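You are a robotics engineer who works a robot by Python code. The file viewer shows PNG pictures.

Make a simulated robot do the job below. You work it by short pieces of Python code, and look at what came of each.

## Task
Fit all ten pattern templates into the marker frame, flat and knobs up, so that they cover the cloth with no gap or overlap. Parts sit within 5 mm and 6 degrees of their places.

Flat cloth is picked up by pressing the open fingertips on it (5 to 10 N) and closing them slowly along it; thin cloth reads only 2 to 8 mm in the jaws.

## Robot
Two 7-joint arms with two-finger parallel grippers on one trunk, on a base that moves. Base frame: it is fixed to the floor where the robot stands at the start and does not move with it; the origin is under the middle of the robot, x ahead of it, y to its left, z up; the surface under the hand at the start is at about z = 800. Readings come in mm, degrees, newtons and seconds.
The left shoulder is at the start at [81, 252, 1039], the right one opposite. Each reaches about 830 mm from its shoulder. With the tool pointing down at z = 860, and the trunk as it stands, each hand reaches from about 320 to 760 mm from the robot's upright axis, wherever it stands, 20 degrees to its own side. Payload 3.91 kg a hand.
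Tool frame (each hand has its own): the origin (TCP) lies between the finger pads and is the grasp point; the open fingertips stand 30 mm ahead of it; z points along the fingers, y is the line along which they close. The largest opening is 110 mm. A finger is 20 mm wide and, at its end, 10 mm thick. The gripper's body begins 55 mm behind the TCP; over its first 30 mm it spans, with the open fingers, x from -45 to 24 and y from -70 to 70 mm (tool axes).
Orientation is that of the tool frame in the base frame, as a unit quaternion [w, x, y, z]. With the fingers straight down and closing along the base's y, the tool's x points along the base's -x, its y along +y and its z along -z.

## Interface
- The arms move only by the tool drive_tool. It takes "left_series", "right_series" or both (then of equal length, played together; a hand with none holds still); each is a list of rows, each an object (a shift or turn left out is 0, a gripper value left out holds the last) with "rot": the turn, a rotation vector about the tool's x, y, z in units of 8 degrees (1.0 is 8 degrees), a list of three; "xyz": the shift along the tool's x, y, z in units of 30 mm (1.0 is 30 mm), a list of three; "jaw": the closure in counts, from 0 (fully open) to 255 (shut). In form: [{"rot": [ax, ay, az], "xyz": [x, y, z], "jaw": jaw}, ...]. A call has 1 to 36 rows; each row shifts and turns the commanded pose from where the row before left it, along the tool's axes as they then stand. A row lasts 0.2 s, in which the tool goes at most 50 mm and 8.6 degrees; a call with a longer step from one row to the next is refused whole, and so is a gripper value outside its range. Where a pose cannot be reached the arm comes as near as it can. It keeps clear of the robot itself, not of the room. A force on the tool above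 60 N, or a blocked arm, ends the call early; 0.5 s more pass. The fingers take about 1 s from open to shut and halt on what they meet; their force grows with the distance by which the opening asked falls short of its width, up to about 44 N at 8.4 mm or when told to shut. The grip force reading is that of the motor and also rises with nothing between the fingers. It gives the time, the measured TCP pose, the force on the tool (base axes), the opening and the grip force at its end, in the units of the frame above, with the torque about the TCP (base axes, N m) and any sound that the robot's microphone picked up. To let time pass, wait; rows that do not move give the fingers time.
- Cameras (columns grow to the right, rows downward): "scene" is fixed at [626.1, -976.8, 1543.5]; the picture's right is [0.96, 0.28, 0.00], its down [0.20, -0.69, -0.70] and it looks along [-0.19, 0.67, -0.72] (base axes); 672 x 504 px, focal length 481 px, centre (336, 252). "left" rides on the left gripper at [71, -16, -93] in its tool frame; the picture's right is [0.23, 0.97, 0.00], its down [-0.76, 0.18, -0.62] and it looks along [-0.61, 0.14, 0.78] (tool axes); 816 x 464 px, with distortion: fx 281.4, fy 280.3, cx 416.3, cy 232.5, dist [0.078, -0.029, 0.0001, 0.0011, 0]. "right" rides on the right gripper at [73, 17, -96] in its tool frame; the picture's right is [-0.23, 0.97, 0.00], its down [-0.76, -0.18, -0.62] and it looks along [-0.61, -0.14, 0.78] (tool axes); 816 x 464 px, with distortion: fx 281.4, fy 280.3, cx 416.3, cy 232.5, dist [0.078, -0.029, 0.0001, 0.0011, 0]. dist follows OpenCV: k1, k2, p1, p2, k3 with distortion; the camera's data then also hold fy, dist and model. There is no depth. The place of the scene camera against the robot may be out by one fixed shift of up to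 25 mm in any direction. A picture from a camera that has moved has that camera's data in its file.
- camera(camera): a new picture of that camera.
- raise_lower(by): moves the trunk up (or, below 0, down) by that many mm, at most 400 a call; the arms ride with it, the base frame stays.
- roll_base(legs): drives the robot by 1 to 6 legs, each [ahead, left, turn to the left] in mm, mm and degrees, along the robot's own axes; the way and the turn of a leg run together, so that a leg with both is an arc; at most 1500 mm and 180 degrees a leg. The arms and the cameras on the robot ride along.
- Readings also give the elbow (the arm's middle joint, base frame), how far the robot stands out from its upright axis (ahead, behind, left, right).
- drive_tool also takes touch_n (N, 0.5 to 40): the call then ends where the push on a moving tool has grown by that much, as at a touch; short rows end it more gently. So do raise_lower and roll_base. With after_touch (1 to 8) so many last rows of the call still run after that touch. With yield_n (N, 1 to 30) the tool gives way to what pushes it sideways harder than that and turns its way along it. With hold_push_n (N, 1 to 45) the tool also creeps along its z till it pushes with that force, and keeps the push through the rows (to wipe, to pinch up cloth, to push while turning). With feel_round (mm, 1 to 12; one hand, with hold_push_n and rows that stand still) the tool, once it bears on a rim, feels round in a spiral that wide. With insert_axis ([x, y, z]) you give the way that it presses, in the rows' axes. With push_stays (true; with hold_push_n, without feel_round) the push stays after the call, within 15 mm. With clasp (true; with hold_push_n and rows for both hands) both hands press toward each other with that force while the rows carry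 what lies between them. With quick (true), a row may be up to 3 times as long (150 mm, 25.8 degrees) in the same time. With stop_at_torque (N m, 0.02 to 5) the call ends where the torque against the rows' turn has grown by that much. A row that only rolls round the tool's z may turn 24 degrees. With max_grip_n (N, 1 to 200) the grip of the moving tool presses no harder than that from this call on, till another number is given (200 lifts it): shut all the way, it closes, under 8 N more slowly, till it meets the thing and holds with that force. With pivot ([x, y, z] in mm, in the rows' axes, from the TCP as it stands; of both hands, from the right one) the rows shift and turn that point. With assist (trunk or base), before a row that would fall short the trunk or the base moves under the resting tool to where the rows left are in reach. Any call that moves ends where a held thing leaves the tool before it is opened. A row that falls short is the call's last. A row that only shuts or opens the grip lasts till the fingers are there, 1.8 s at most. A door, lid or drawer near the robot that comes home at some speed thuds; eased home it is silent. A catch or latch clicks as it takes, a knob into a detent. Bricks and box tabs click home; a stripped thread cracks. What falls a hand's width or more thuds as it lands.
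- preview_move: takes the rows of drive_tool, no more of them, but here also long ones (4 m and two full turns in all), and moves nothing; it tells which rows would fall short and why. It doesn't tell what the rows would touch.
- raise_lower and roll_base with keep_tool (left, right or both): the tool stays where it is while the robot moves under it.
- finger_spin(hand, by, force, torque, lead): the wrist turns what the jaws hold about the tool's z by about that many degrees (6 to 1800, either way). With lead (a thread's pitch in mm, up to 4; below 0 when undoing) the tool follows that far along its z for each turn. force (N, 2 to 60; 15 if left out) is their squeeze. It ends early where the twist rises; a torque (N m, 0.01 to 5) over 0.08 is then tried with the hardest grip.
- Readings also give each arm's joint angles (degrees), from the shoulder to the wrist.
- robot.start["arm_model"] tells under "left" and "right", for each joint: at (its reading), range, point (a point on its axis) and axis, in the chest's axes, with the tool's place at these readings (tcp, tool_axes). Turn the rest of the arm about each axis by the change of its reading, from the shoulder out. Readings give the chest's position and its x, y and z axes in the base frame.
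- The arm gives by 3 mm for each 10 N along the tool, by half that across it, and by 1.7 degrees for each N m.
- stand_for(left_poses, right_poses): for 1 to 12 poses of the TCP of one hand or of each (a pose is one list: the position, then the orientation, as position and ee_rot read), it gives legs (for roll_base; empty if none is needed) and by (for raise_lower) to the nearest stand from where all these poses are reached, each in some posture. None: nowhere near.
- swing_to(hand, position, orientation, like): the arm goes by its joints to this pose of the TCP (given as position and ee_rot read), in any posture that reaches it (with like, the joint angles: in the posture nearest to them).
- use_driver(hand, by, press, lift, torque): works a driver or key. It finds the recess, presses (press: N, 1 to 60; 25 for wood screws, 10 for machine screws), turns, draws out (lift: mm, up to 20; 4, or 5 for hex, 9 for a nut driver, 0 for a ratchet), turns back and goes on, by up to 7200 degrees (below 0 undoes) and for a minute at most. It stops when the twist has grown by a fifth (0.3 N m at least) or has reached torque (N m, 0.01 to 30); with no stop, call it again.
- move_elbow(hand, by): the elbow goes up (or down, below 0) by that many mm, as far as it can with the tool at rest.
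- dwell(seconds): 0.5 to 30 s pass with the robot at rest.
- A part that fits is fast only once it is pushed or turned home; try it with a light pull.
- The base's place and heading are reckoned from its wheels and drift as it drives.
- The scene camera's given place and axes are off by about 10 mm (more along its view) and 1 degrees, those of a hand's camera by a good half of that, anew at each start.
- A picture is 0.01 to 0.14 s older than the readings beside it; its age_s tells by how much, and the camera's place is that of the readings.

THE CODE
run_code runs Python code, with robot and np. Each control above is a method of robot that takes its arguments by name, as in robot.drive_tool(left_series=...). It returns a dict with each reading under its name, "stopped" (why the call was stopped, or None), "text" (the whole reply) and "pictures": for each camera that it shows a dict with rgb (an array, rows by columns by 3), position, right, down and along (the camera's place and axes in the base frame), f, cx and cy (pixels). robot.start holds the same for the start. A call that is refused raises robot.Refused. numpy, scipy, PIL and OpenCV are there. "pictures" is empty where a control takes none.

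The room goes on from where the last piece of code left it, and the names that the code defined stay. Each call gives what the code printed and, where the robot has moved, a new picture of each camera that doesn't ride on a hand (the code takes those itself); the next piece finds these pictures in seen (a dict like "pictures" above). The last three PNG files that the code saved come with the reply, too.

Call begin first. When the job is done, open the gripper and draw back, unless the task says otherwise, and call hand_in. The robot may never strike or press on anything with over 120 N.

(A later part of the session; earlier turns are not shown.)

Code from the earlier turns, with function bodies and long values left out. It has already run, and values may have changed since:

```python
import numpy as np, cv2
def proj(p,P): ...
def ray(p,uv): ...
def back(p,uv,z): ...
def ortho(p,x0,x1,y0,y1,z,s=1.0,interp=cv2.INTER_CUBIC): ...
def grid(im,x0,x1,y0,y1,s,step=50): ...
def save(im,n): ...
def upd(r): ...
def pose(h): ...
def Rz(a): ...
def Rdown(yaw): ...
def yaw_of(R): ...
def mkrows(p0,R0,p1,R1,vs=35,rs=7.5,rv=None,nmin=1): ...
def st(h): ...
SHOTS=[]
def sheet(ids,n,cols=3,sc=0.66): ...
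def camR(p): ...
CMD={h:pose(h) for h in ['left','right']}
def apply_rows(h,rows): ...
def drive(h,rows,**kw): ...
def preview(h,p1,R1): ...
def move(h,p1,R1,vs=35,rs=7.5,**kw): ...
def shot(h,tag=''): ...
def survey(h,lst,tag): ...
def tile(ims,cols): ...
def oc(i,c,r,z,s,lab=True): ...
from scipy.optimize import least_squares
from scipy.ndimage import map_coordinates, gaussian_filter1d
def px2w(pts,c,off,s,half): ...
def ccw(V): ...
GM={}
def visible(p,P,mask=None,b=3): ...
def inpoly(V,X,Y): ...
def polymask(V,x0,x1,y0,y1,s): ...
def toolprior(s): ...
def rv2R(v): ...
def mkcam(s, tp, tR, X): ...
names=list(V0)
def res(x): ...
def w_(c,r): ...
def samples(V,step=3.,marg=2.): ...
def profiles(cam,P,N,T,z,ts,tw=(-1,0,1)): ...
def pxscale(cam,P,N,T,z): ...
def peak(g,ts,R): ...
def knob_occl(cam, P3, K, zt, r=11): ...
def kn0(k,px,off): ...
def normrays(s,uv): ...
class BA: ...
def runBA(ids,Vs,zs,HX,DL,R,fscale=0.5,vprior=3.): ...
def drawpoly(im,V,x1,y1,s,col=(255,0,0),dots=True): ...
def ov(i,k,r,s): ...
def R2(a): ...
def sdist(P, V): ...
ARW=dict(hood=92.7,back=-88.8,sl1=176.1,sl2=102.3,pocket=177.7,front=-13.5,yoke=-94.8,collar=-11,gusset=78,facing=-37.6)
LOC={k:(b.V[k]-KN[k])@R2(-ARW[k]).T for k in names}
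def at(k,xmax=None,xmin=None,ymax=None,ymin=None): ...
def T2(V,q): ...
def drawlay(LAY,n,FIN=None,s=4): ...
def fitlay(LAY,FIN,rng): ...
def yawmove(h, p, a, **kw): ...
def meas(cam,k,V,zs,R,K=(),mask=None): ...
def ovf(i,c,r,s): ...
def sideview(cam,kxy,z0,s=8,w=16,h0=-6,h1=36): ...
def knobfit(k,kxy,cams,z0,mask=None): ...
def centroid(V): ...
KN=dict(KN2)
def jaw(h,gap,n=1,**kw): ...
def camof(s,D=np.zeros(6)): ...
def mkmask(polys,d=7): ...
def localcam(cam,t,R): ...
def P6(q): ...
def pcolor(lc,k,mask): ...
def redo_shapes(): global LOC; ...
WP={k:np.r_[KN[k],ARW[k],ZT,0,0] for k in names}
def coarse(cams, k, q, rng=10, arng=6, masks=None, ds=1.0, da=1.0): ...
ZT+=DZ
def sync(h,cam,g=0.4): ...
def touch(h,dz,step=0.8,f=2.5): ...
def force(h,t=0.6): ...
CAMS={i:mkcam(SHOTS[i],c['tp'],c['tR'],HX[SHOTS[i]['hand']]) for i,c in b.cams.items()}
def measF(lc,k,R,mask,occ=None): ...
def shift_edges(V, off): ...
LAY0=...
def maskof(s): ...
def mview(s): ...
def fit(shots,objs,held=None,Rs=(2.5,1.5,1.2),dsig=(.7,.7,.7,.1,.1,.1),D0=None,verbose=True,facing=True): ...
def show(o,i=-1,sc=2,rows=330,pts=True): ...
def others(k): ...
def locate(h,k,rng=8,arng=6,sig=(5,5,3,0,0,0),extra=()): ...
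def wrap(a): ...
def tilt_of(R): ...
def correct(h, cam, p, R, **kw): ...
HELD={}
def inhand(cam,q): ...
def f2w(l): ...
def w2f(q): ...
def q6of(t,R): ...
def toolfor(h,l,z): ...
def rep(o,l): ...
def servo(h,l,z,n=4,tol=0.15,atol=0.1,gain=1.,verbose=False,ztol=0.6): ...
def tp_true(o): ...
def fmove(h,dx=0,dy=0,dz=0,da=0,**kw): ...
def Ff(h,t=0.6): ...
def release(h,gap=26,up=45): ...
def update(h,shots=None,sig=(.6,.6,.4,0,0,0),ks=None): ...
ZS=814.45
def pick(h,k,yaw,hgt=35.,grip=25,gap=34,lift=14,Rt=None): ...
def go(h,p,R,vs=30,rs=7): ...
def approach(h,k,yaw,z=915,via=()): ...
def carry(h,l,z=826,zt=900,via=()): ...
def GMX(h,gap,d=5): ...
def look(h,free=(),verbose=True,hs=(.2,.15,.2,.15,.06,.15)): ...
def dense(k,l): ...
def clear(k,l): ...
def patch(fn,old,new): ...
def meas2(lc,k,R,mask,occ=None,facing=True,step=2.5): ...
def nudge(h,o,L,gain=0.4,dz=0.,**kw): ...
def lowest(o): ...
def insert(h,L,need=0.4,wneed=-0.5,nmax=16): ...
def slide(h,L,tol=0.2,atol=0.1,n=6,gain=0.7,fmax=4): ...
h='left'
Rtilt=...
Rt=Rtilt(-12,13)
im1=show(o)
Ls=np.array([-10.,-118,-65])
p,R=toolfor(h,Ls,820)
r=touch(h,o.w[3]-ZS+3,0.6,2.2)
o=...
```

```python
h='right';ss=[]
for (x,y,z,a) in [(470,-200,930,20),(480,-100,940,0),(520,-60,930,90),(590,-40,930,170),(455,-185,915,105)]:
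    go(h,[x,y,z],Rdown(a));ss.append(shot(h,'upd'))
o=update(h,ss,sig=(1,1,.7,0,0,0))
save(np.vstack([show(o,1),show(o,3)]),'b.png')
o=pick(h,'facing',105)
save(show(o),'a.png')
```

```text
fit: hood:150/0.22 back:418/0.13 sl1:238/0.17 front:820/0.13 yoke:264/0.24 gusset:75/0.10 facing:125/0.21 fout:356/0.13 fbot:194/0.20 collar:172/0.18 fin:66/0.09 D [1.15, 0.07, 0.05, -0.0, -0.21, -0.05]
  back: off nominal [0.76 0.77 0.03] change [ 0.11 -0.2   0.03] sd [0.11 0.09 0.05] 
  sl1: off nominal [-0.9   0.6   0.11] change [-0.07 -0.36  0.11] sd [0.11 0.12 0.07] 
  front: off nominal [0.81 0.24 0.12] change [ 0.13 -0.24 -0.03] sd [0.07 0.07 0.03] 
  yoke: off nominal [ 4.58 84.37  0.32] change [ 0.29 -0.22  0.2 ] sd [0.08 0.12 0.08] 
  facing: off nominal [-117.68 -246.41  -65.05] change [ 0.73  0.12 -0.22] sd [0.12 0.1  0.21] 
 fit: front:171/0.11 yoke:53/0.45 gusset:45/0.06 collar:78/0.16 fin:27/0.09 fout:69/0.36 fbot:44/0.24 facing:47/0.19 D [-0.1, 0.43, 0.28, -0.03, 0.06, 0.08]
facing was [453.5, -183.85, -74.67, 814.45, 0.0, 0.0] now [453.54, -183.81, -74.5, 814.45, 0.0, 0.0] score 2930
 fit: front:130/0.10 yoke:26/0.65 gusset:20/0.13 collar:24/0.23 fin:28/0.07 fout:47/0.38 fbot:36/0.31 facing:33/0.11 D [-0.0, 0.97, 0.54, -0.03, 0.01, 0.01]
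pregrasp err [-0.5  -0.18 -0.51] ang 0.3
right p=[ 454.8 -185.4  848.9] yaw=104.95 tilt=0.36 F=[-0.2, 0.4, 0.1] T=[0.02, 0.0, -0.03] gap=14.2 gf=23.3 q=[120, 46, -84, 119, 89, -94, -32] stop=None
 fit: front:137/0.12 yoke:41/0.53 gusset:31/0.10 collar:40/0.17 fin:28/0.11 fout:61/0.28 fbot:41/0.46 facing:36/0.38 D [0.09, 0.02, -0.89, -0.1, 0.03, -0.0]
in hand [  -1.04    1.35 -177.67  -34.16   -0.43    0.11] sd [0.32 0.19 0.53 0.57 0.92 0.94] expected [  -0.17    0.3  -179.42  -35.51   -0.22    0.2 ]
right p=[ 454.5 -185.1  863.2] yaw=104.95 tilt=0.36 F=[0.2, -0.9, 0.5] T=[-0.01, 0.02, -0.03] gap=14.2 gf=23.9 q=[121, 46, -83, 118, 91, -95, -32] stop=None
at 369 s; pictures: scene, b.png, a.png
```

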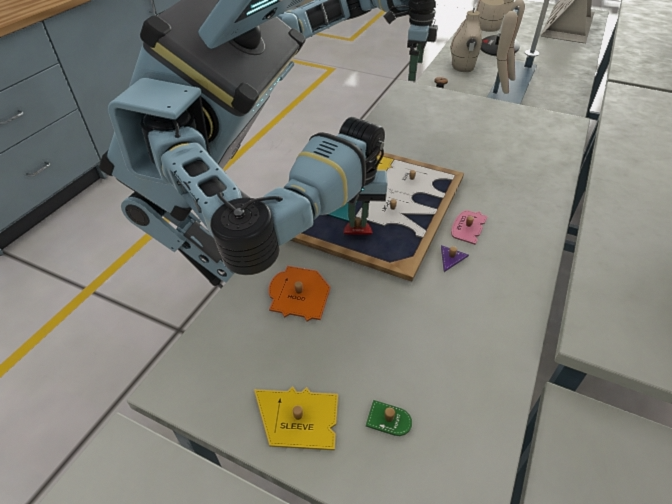

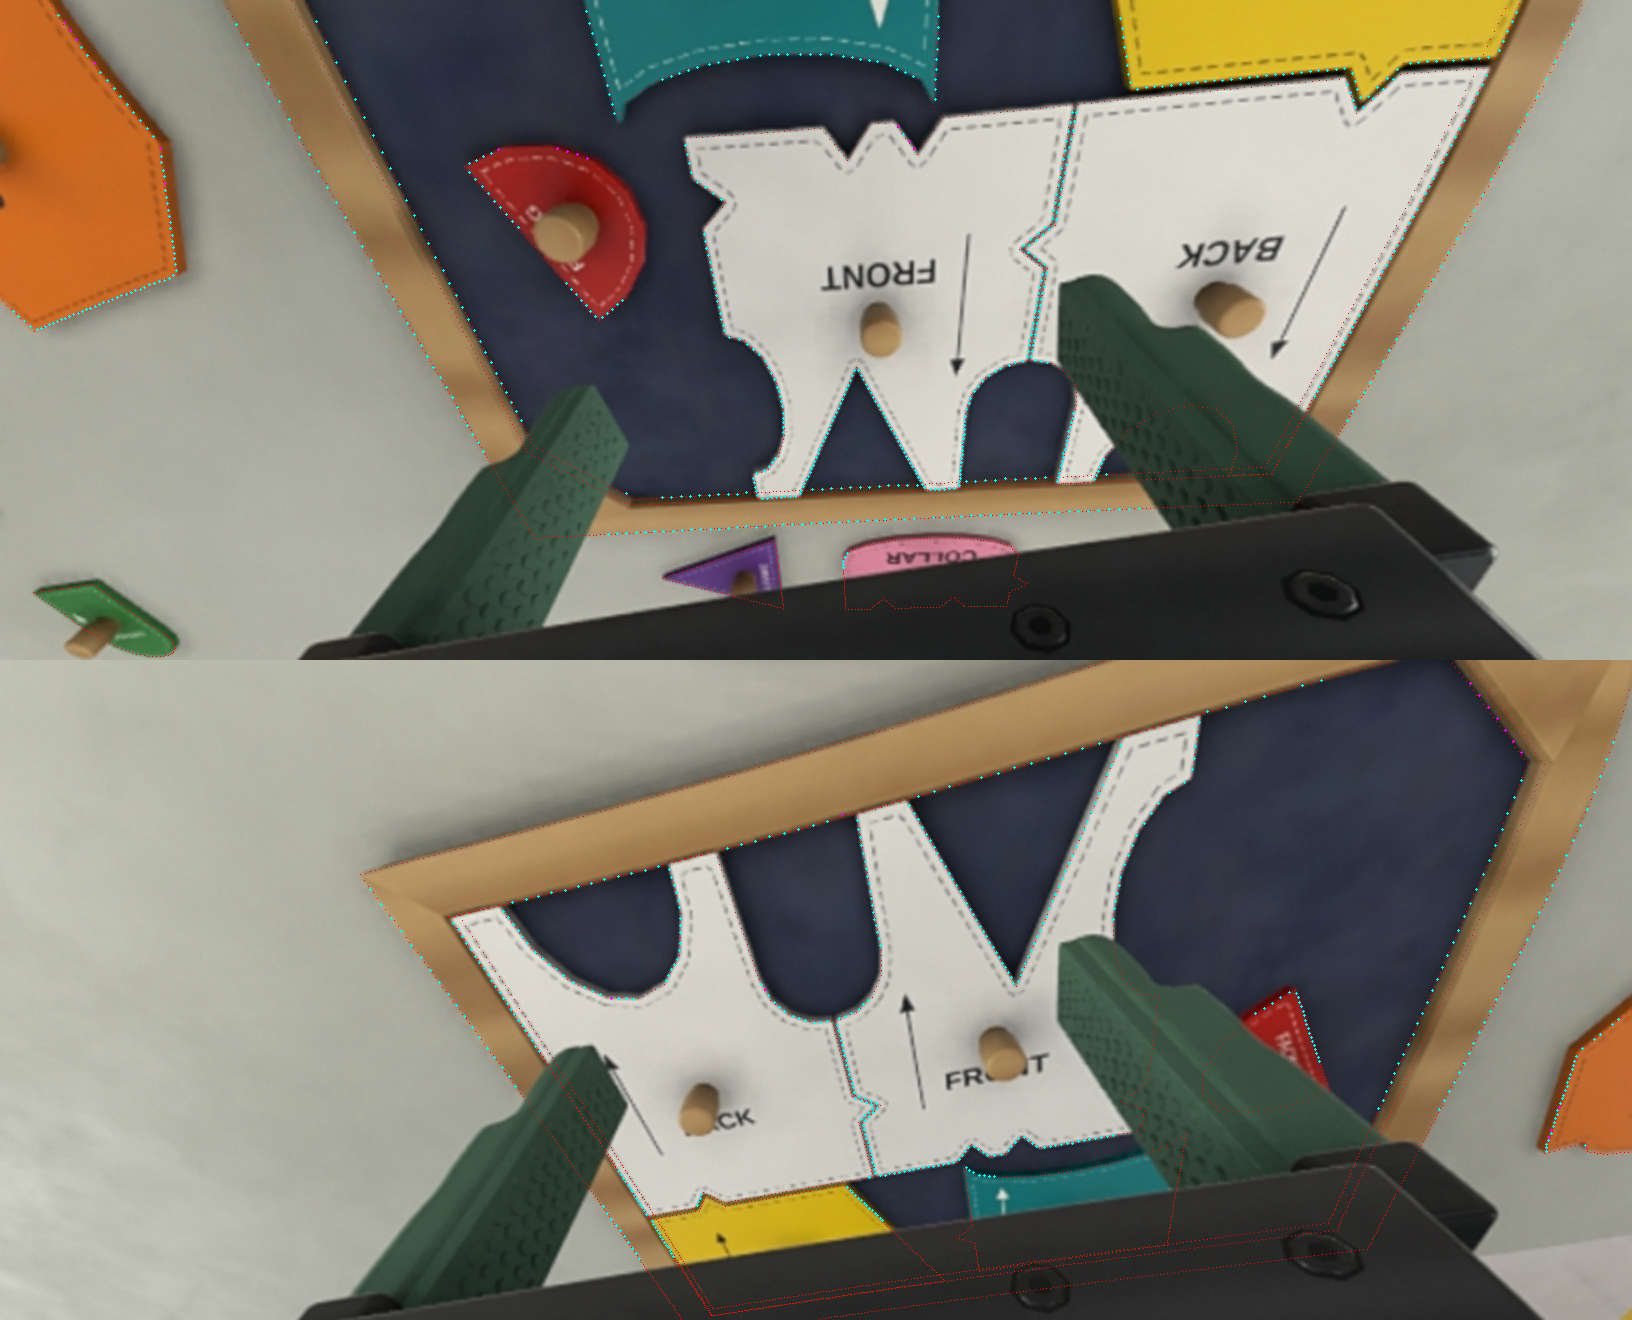

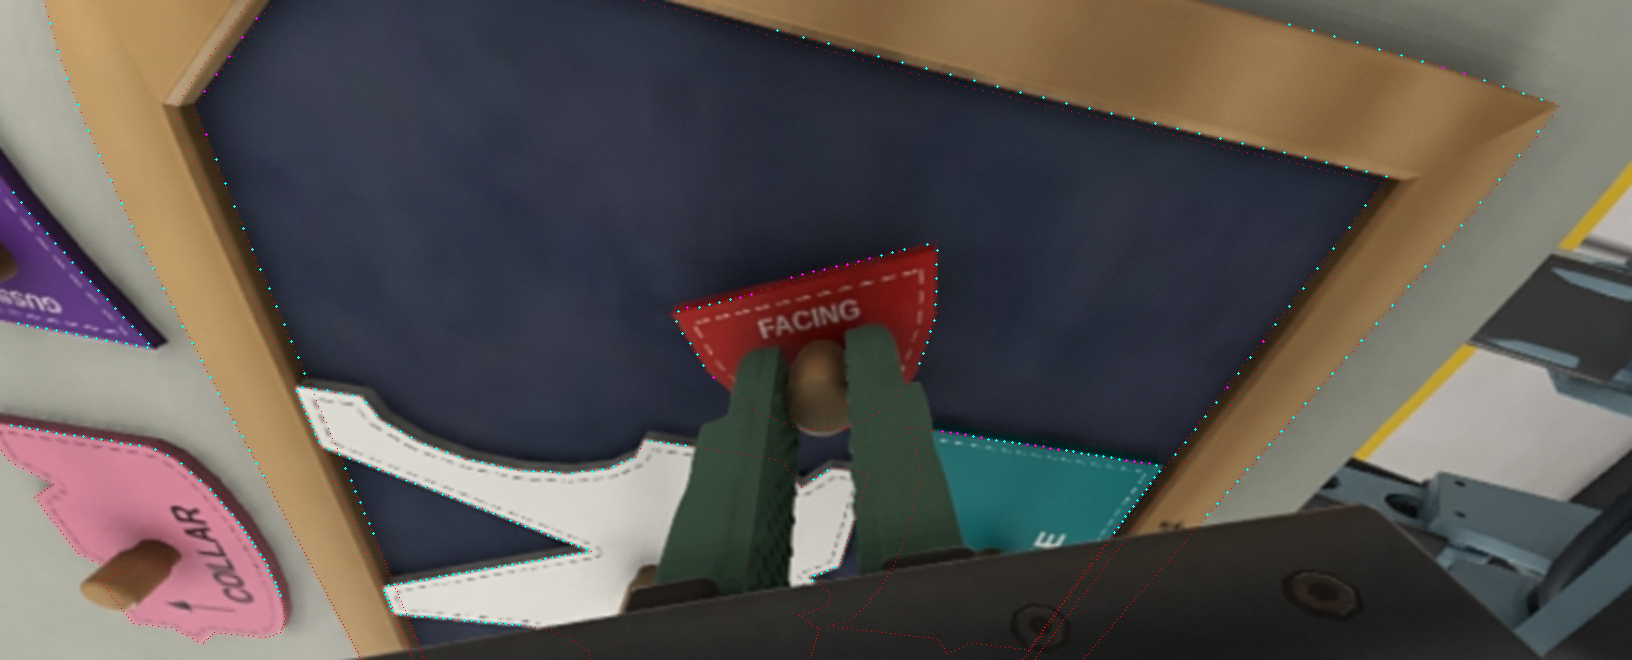

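```python
DARK={'hood','back','front','sl1','sl2','collar'}
INS={k:3.0 for k in names}
def measD(lc,k,R,mask,occ=None,step=3.5):
    V=LOC[k];j,P,N,T=samples(V,step=step,marg=3.5);d=INS[k];P=P-N*d
    ok=np.abs(sdist(P,V)+d)<0.05
    for e in(-2.5,2.5): ok&=np.abs(sdist(P+T*e,V)+d)<0.3
    H=lc['position'][2];P3=np.c_[P,np.zeros(len(P))]
    for e in(N*2.5,-N*2.5,T*2.5,-T*2.5): ok&=visible(lc,np.c_[P+e,P3[:,2]],mask,b=3)
    ok&=np.linalg.norm(P-lc['position'][:2],axis=1)<1.6*H
    ok&=~knob_occl(lc,P3,[np.zeros(2)],0,11)
    if occ is not None and ok.any(): ok[ok]=~occ(np.c_[P+N*1.0,P3[:,2]][ok])
    if ok.sum()<3: return None
    j,P,N,T=j[ok],P[ok],N[ok],T[ok];sc=pxscale(lc,P,N,T,0.);R=min(R,1.5)
    ts=np.arange(-R-1.8,R+1.81,0.15);pr=profiles(lc,P,N,T,0.,ts,tw=np.linspace(-2.25,2.25,7))@np.array([.3,.59,.11])
    if k in DARK: pr=-pr
    g=-gaussian_filter1d(pr,2.2,axis=1,order=2)/0.15**2
    t,bb,ok=peak(g,ts,R);ok&=(bb/sc**2>2.5)&(sc>1.15)
    if ok.sum()<3: return None
    uv=proj(lc,np.c_[P+N*t[:,None],np.zeros(len(P))])
    return dict(P=P[ok],N=N[ok],nr=np.c_[normrays(lc,uv[ok]),np.ones(ok.sum())],sc=sc[ok],uv=uv[ok],w=np.full(ok.sum(),1.2),fac=np.zeros(ok.sum()),t=t[ok],j=j[ok])
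WP0={k:np.r_[KN[k],ARW[k],ZT,0,0] for k in names};WP0['facing']=np.array([731.65,119.91,-37.41,ZT,0,0])
for k in names:
    tt=[];jj=[]
    for i,cam in CAMS.items():
        m=measD(localcam(cam,*P6(WP0[k])),k,1.2,GM[cam['hand']])
        if m: tt+=list(m['t']);jj+=list(m['j'])
    tt=np.array(tt);jj=np.array(jj)
    print(k,len(tt),'inset',(3-np.median(tt)).round(2),'mad',np.median(np.abs(tt-np.median(tt))).round(2),{int(j):float((3-np.median(tt[jj==j])).round(2)) for j in sorted(set(jj)) if (jj==j).sum()>6})
save(cv2.resize(SHOTS[-1]['rgb'][105:225,320:490],None,fx=8,fy=8,interpolation=cv2.INTER_CUBIC),'a.png')
```

```text
hood 414 inset 3.31 mad 0.11 {0: 3.42, 3: 3.22, 4: 3.23, 7: 3.26, 10: 3.4, 11: 3.5, 14: 3.43, 15: 3.15, 18: 3.31, 19: 3.28, 20: 3.23}
back 686 inset 3.45 mad 0.14 {0: 3.52, 2: 3.69, 3: 3.6, 4: 3.43, 6: 3.58, 7: 3.43, 8: 3.57, 9: 3.48, 12: 3.47, 14: 3.29, 17: 3.36, 18: 3.63, 19: 3.59, 20: 3.36, 21: 3.49, 22: 3.44, 23: 3.48, 24: 3.49, 25: 3.38}
sl1 400 inset 3.34 mad 0.16 {0: 3.38, 3: 3.64, 4: 3.04, 5: 3.49, 6: 3.23}
sl2 317 inset 3.34 mad 0.16 {5: 3.53, 6: 3.13, 7: 3.32, 8: 3.25, 11: 3.36, 12: 3.6}
front 533 inset 3.42 mad 0.13 {4: 3.47, 7: 3.45, 8: 3.12, 12: 3.45, 13: 3.71, 14: 3.46, 18: 3.19, 20: 3.36, 21: 3.42, 22: 3.39, 23: 3.29, 24: 3.41, 25: 3.53, 28: 3.33, 29: 3.49, 30: 3.41, 32: 3.41}
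yoke 146 inset 3.25 mad 0.12 {0: 3.14, 3: 3.49, 10: 3.5, 14: 3.29}
pocket 128 inset 3.35 mad 0.11 {0: 3.33, 9: 3.29, 10: 3.5}
gusset 423 inset 3.42 mad 0.17 {0: 3.45, 1: 3.23, 2: 3.57}
collar 324 inset 3.42 mad 0.19 {2: 3.05, 4: 3.57, 5: 3.42, 6: 3.55, 7: 3.45, 8: 3.62, 9: 3.66, 10: 3.64, 11: 3.61, 12: 3.14, 16: 3.59, 19: 3.71}
facing 132 inset 3.55 mad 0.25 {1: 3.52, 2: 3.5, 3: 3.37, 4: 3.23, 5: 3.11, 6: 2.96, 8: 3.75}
at 369 s; pictures: a.png
```

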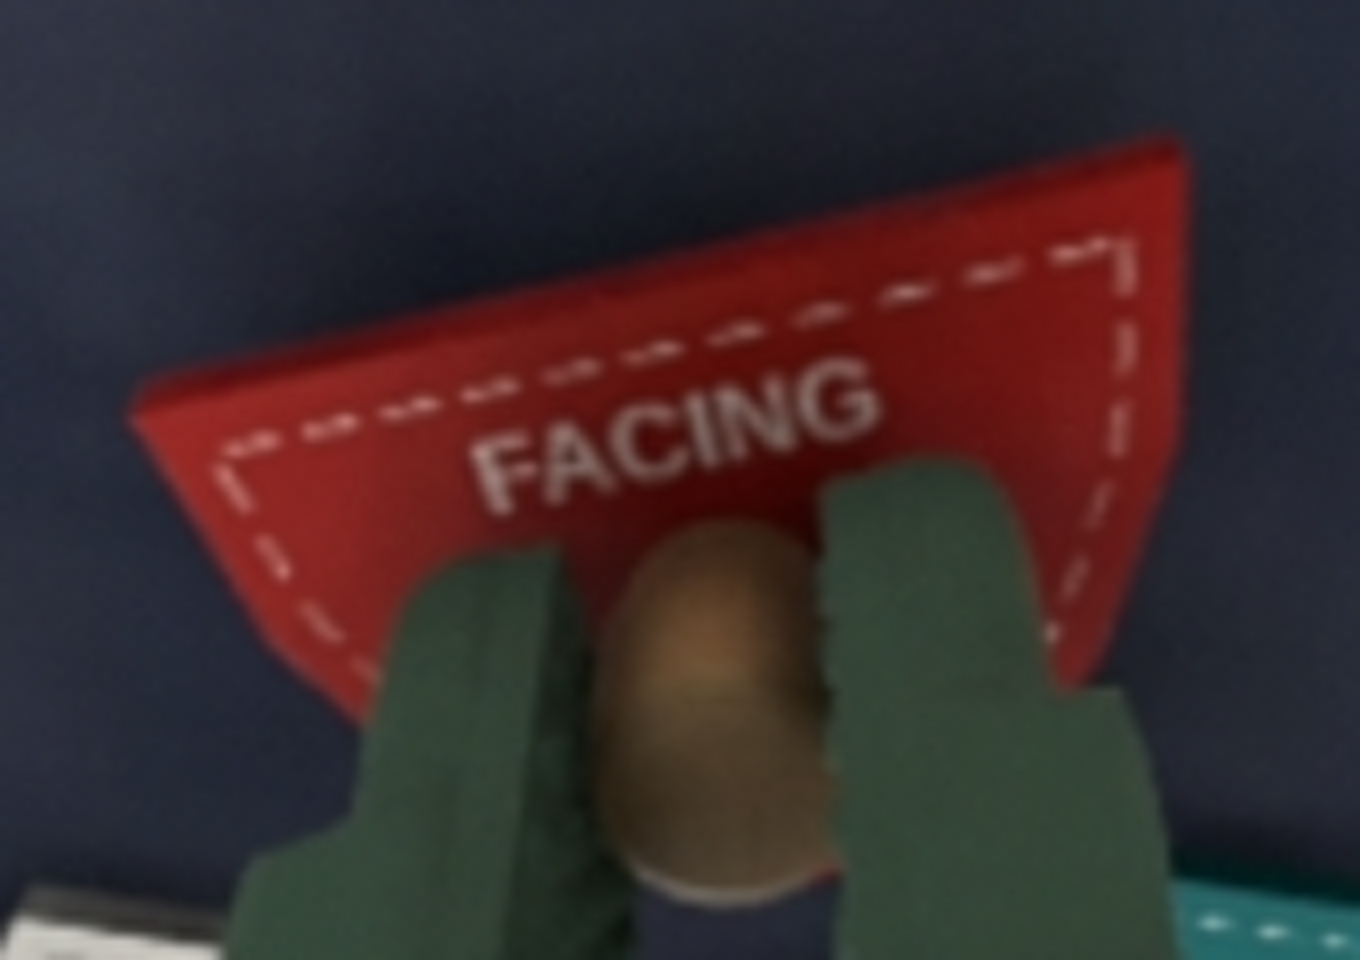

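```python
INS={k:3.4 for k in names};A=[];y=[]
for k in names:
    for i,cam in CAMS.items():
        lc=localcam(cam,*P6(WP0[k]));m=measD(lc,k,1.0,GM[cam['hand']])
        if m:
            fac=((lc['position'][:2]-m['P'])*m['N']).sum(1)/lc['position'][2];A+=[[1,-f] for f in fac];y+=list(m['t'])
A=np.array(A);y=np.array(y);r_=least_squares(lambda x:A@x-y,[0,0],loss='cauchy',f_scale=.2);print(r_.x,np.median(np.abs(r_.fun)))
INS={k:3.4-r_.x[0] for k in names};DH=r_.x[1]
measE=meas2
def meas2(lc,k,R,mask,occ=None,facing=True):
    a=measE(lc,k,R,mask,occ,facing and k in DARK);d=None
    if R<=2:
        l2=dict(lc);l2['position']=lc['position']-[0,0,DH];d=measD(l2,k,R,mask,occ)
        if d: d['P']=d['P']+(d['P']-lc['position'][:2])*DH/(lc['position'][2]-DH)
    if a is None or d is None: return a or d
    return {n:np.concatenate([a[n],d[n]]) for n in a}
s=SHOTS[-1]
ob=others('facing');ob[ 'yoke']=(WP['yoke'],(.3,.3,.2,0,0,0))
o=fit([s],ob,held=('facing',np.array([-0.17,0.55,-179.42,-35.3,-0.1,0.2]),(1,.5,1.5,.4,.1,.2)),Rs=(2,1.5,1.2,.9));print(o.q['facing'].round(2),o.sd['facing'].round(2))
HELD[h]=('facing',o.q['facing'])
lb=w2f(WP['back'])-LAY0['back']
L=LAY0['facing']+[lb[0]+0.6,lb[1],0];print(L,clear('facing',L))
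carry(h,L,via=[(540,-60,140)])
o=look(h);rep(o,L)
p,R=toolfor(h,L,827);correct(h,o.cams[0],p,R,vs=8)
o=look(h);rep(o,L);print(clear('facing',o.l));save(show(o),'a.png')
```

```text
[-0.01155867  0.31345755] 0.13640029437011653
 fit: front:151/0.15 yoke:40/0.28 gusset:30/0.14 collar:40/0.17 fin:28/0.09 fout:61/0.17 fbot:41/0.64 facing:36/0.12 D [-0.0, 0.04, -0.8, -0.13, 0.03, -0.01]
[   0.14    0.6  -179.64  -35.09   -0.1     0.21] [0.15 0.13 0.31 0.29 0.1  0.2 ]
[109.36156311 128.92154562   0.        ] {'wall': -0.46, 'back': 0.89}
 fit: back:143/0.13 front:337/0.13 yoke:8/0.63 fin:33/0.09 fout:18/0.18 facing:36/0.16 D [0.51, 0.77, 0.3, -0.01, 0.07, 0.04]
  facing err(frame) [-1.45  1.07 -0.06] z=866.02 tilt=[-0.12  0.26] sd=[0.12 0.12 0.15 0.04 0.05 0.04] inhand=[   0.15    0.57 -179.64  -35.14   -0.1     0.2 ] F=[1.2, 0.5, 0.2]
 fit: back:100/0.15 front:222/0.14 fin:20/0.30 fout:18/0.18 facing:36/0.12 D [-0.65, 1.02, -0.83, -0.01, -0.01, -0.02]
  facing err(frame) [ 0.32 -0.17 -0.17] z=826.62 tilt=[ 0.09 -0.28] sd=[0.14 0.11 0.11 0.04 0.07 0.05] inhand=[   0.16    0.57 -179.65  -35.18   -0.1     0.2 ] F=[0.3, -0.9, 0.6]
{'wall': -0.87, 'back': 0.74}
at 375 s; pictures: scene, a.png
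```

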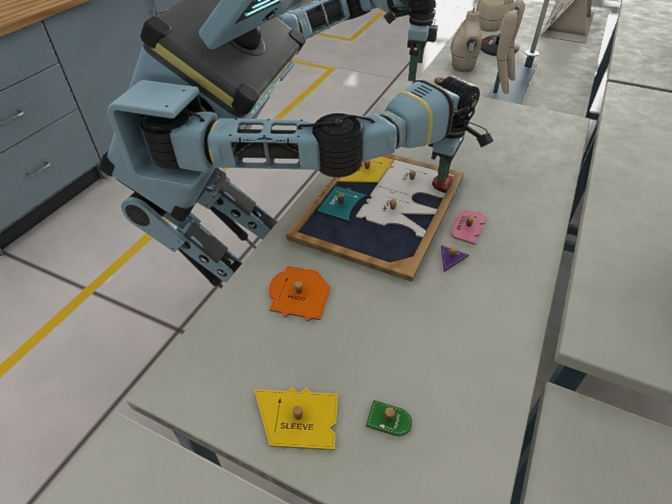

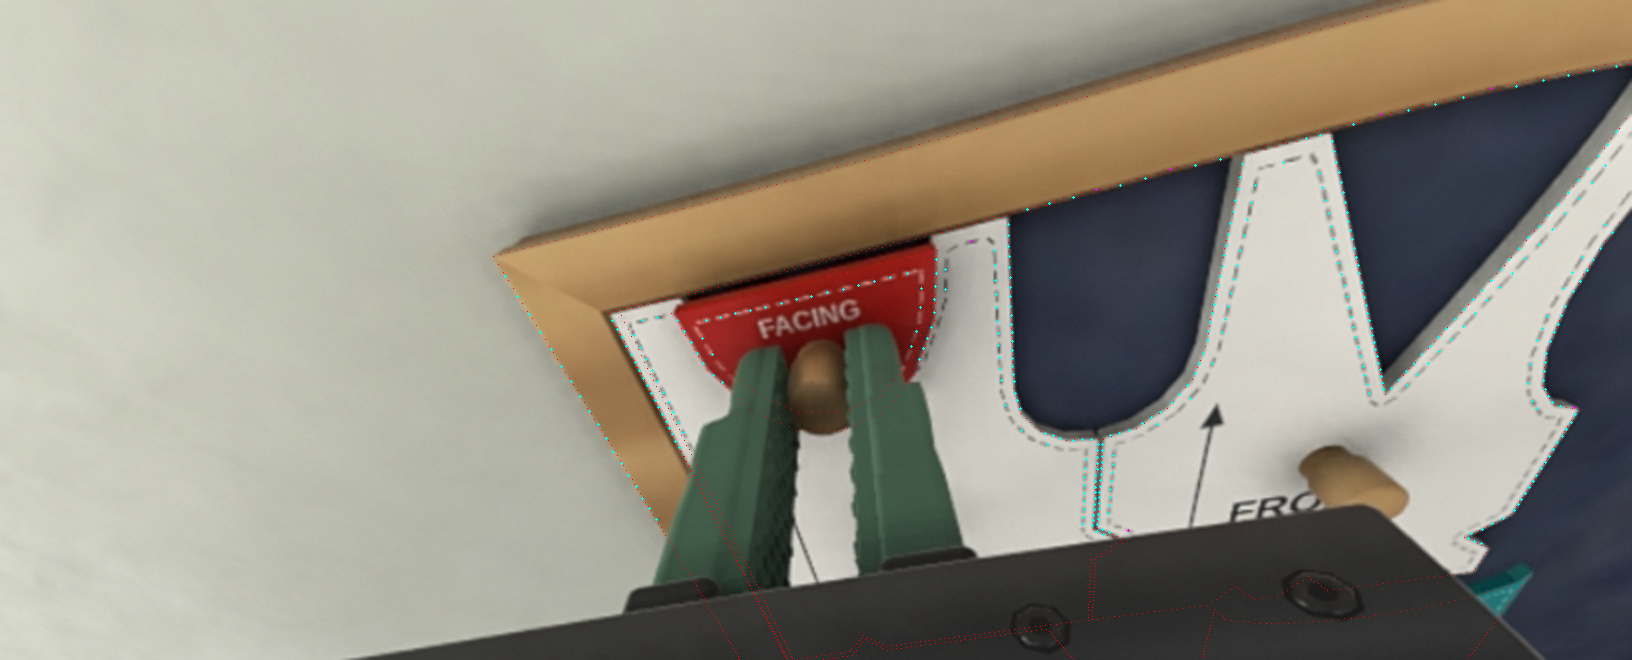

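```python
L=LAY0['facing']+[lb[0]+0.1,lb[1],0];print(clear('facing',L))
o=insert(h,L,need=0.3,wneed=-0.4);print(Ff(h),st(h));save(show(o),'a.png')
```

```text
{'wall': 0.04, 'back': 0.81}
 fit: back:100/0.15 front:222/0.13 fin:20/0.24 fout:18/0.16 facing:36/0.15 D [-0.65, 1.02, -0.83, -0.01, -0.01, -0.02]
  facing err(frame) [ 0.8  -0.17 -0.18] z=826.58 tilt=[ 0.09 -0.27] sd=[0.14 0.11 0.11 0.04 0.07 0.05] inhand=[   0.18    0.57 -179.66  -35.22   -0.1     0.2 ] F=[0.3, -0.9, 0.6]
     clear {'wall': -0.87, 'back': 0.74} low 822.07
  facing err(frame) [ 0.75 -0.06 -0.16] z=823.18 tilt=[ 0.08 -0.29] sd=[0.14 0.1  0.1  0.04 0.07 0.05] inhand=[   0.19    0.56 -179.66  -35.25   -0.1     0.2 ] F=[0.3, -0.1, 0.1]
     clear {'wall': -0.8, 'back': 0.84} low 818.67
  facing err(frame) [0.48 0.02 0.1 ] z=819.93 tilt=[ 0.06 -0.29] sd=[0.15 0.1  0.1  0.04 0.07 0.05] inhand=[   0.2     0.61 -179.69  -35.28   -0.1     0.2 ] F=[0.1, -1.6, -0.9]
     clear {'wall': -0.5, 'back': 0.92} low 815.42
  facing err(frame) [ 0.91 -0.3   0.22] z=819.73 tilt=[-0.03  0.29] sd=[0.14 0.1  0.1  0.04 0.07 0.05] inhand=[   0.21    0.62 -179.7   -35.3    -0.09    0.21] F=[0.1, -1.0, -0.7]
     clear {'wall': -1.0, 'back': 0.69} low 815.18
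  facing err(frame) [ 0.31  0.65 -0.12] z=820.54 tilt=[ 0.05 -0.11] sd=[0.15 0.1  0.1  0.04 0.07 0.05] inhand=[   0.22    0.6  -179.68  -35.33   -0.09    0.2 ] F=[-0.5, 0.3, -1.0]
     clear {'wall': -0.34, 'back': 0.46} low 816.09
     touched
  facing err(frame) [-0.08  0.69  0.06] z=817.65 tilt=[ 0.01 -0.05] sd=[0.15 0.1  0.1  0.04 0.07 0.05] inhand=[   0.24    0.6  -179.67  -35.36   -0.09    0.2 ] F=[0.2, 0.3, 0.3]
     clear {'wall': 0.09, 'back': 0.29} low 813.24
     seat touch: True
 fit: back:100/0.14 front:195/0.17 fin:18/0.24 fout:18/0.12 facing:36/0.14 D [0.3, 0.32, -0.71, 0.0, -0.09, -0.11]
  facing err(frame) [-0.03  0.71  0.06] z=817.74 tilt=[-0.   -0.06] sd=[0.15 0.1  0.1  0.04 0.07 0.05] inhand=[   0.25    0.61 -179.67  -35.38   -0.09    0.2 ] F=[-0.8, -0.2, 0.5]
     clear {'wall': 0.04, 'back': 0.28}
(array([ 0.5, -0. , -0.1]), array([ 0.03, -0.01, -0.01])) right p=[613.3  40.9 853.8] yaw=170.24 tilt=0.26 F=[0.5, -0.1, -0.1] T=[0.03, -0.02, -0.01] gap=14.2 gf=22.9 q=[123, -5, -86, 49, 87, -93, -116] stop=None
at 381 s; pictures: scene, a.png
```

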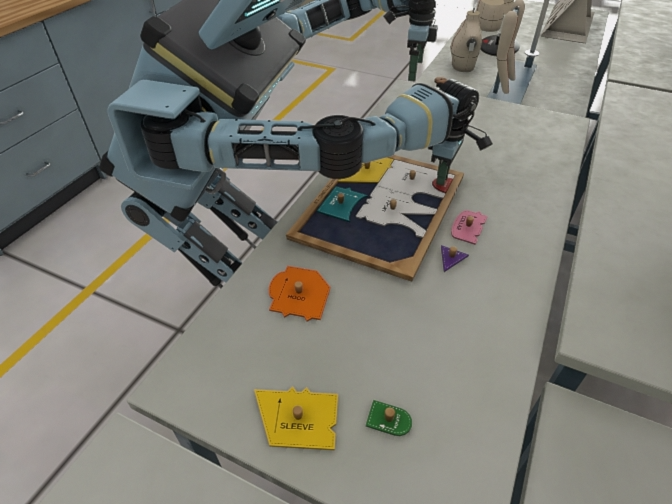

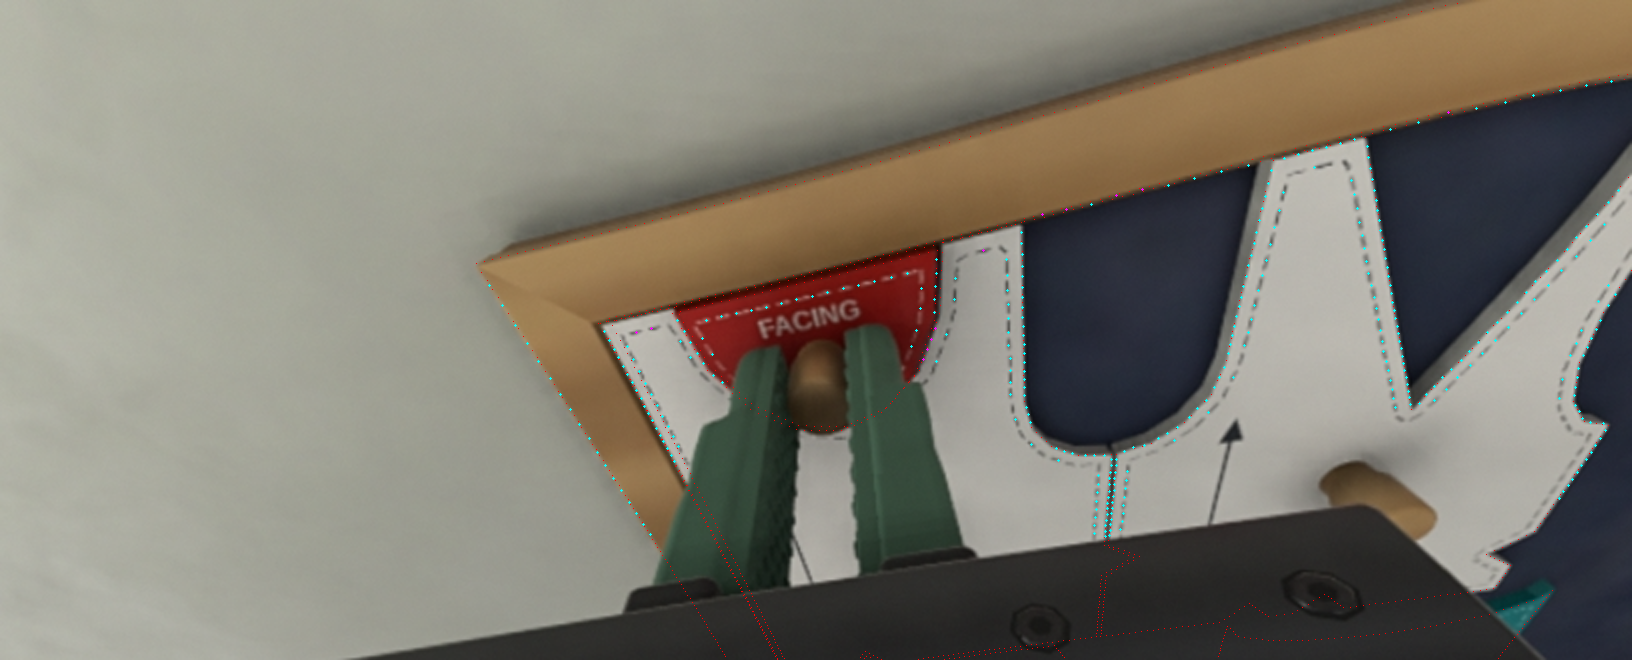

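```python
F0,T0=Ff(h,3)
for i in range(4):
    fmove(h,0,0,-0.8);F,T=Ff(h,2.5);o=look(h,verbose=False);rep(o,L);print(F-F0,T-T0,'contact at',np.array([-(T-T0)[1],(T-T0)[0]])/max((F-F0)[2],.1)*1000)
    if F[2]>5: break
```

```text
facing err(frame) [-0.05  0.73  0.07] z=817.67 tilt=[-0.04  0.06] sd=[0.14 0.1  0.1  0.04 0.07 0.05] inhand=[   0.26    0.61 -179.66  -35.4    -0.09    0.2 ] F=[-2.3, -0.7, 1.6]
[-1.5 -0.7  2.7] [-0.02  0.08  0.02] contact at [-29.62962963  -7.40740741]
  facing err(frame) [-0.06  0.73  0.08] z=817.62 tilt=[-0.04  0.07] sd=[0.15 0.1  0.1  0.04 0.07 0.05] inhand=[   0.27    0.61 -179.66  -35.42   -0.09    0.19] F=[-2.4, -2.2, 1.9]
[-1.3 -2.2  3. ] [-0.05  0.06  0.04] contact at [-20.         -16.66666667]
  facing err(frame) [-0.33  0.66 -0.03] z=815.67 tilt=[-0.01  0.03] sd=[0.14 0.1  0.09 0.04 0.07 0.05] inhand=[   0.28    0.61 -179.66  -35.44   -0.09    0.19] F=[-1.4, -0.2, -0.2]
[-0.6  0.   0.9] [ 0.    0.   -0.04] contact at [-0.  0.]
  facing err(frame) [-0.34  0.72  0.03] z=814.66 tilt=[-0.03 -0.05] sd=[0.14 0.1  0.09 0.04 0.08 0.05] inhand=[   0.28    0.54 -179.64  -35.42   -0.09    0.2 ] F=[0.1, 0.7, -0.4]
[0.7 1.1 0.7] [-0.01  0.05 -0.02] contact at [-71.42857143 -14.28571429]
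at 396 s; pictures: scene
```

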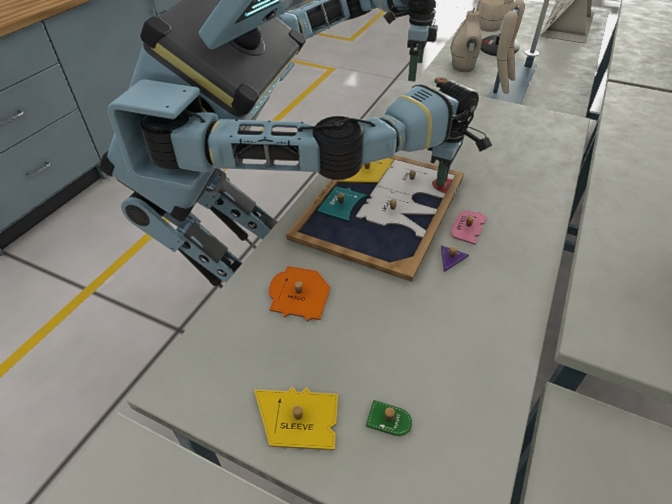

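```python
fmove(h,0,-0.4,-0.6);F=Ff(h,1);o=look(h,verbose=False);rep(o,L);print(F)
o=release(h)
jaw(h,110);s1=shot(h);go(h,[590,20,915],Rdown(90));s2=shot(h)
o=update(h,[s1,s2],sig=(.6,.6,.4,1,.4,.4),ks=['back','facing','front'])
save(np.vstack([show(o,0,pts=False),show(o,1,pts=False)]),'a.png')
```

```text
facing err(frame) [-0.3   0.12  0.02] z=814.37 tilt=[0.1  0.01] sd=[0.14 0.1  0.09 0.04 0.07 0.05] inhand=[   0.28    0.52 -179.63  -35.4    -0.09    0.2 ] F=[-1.1, 1.8, 2.0]
(array([-1.4,  1.6,  2. ]), array([ 0.05,  0.02, -0.02]))
 fit: back:95/0.16 front:175/0.14 fin:17/0.52 fout:15/0.37 facing:26/0.09 D [0.19, 0.28, 0.22, -0.06, -0.07, -0.08]
released facing moved by [ 0.23 -0.45 -0.06] z,tilt [814.83   0.01  -0.01] gap 26.6
 fit: back:414/0.13 front:307/0.11 facing:101/0.12 fin:20/0.08 fout:123/0.15 sl1:129/0.20 collar:64/0.19 D [-0.02, -0.8, -0.17, -0.03, -0.08, -0.05]
  back: off nominal [0.57 0.66 0.01] change [-0.19 -0.11 -0.03] sd [0.1  0.08 0.05] ('z,tilt', array([814.47,   0.12,  -0.03]))
  facing: off nominal [ 0.57  0.34 -0.07] change [-0.22 -0.11 -0.02] sd [0.09 0.14 0.19] ('z,tilt', array([814.59,   0.01,   0.01]))
  front: off nominal [0.75 0.33 0.03] change [-0.07  0.09 -0.09] sd [0.13 0.08 0.06] ('z,tilt', array([814.6 ,  -0.08,   0.12]))
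at 405 s; pictures: scene, a.png
```

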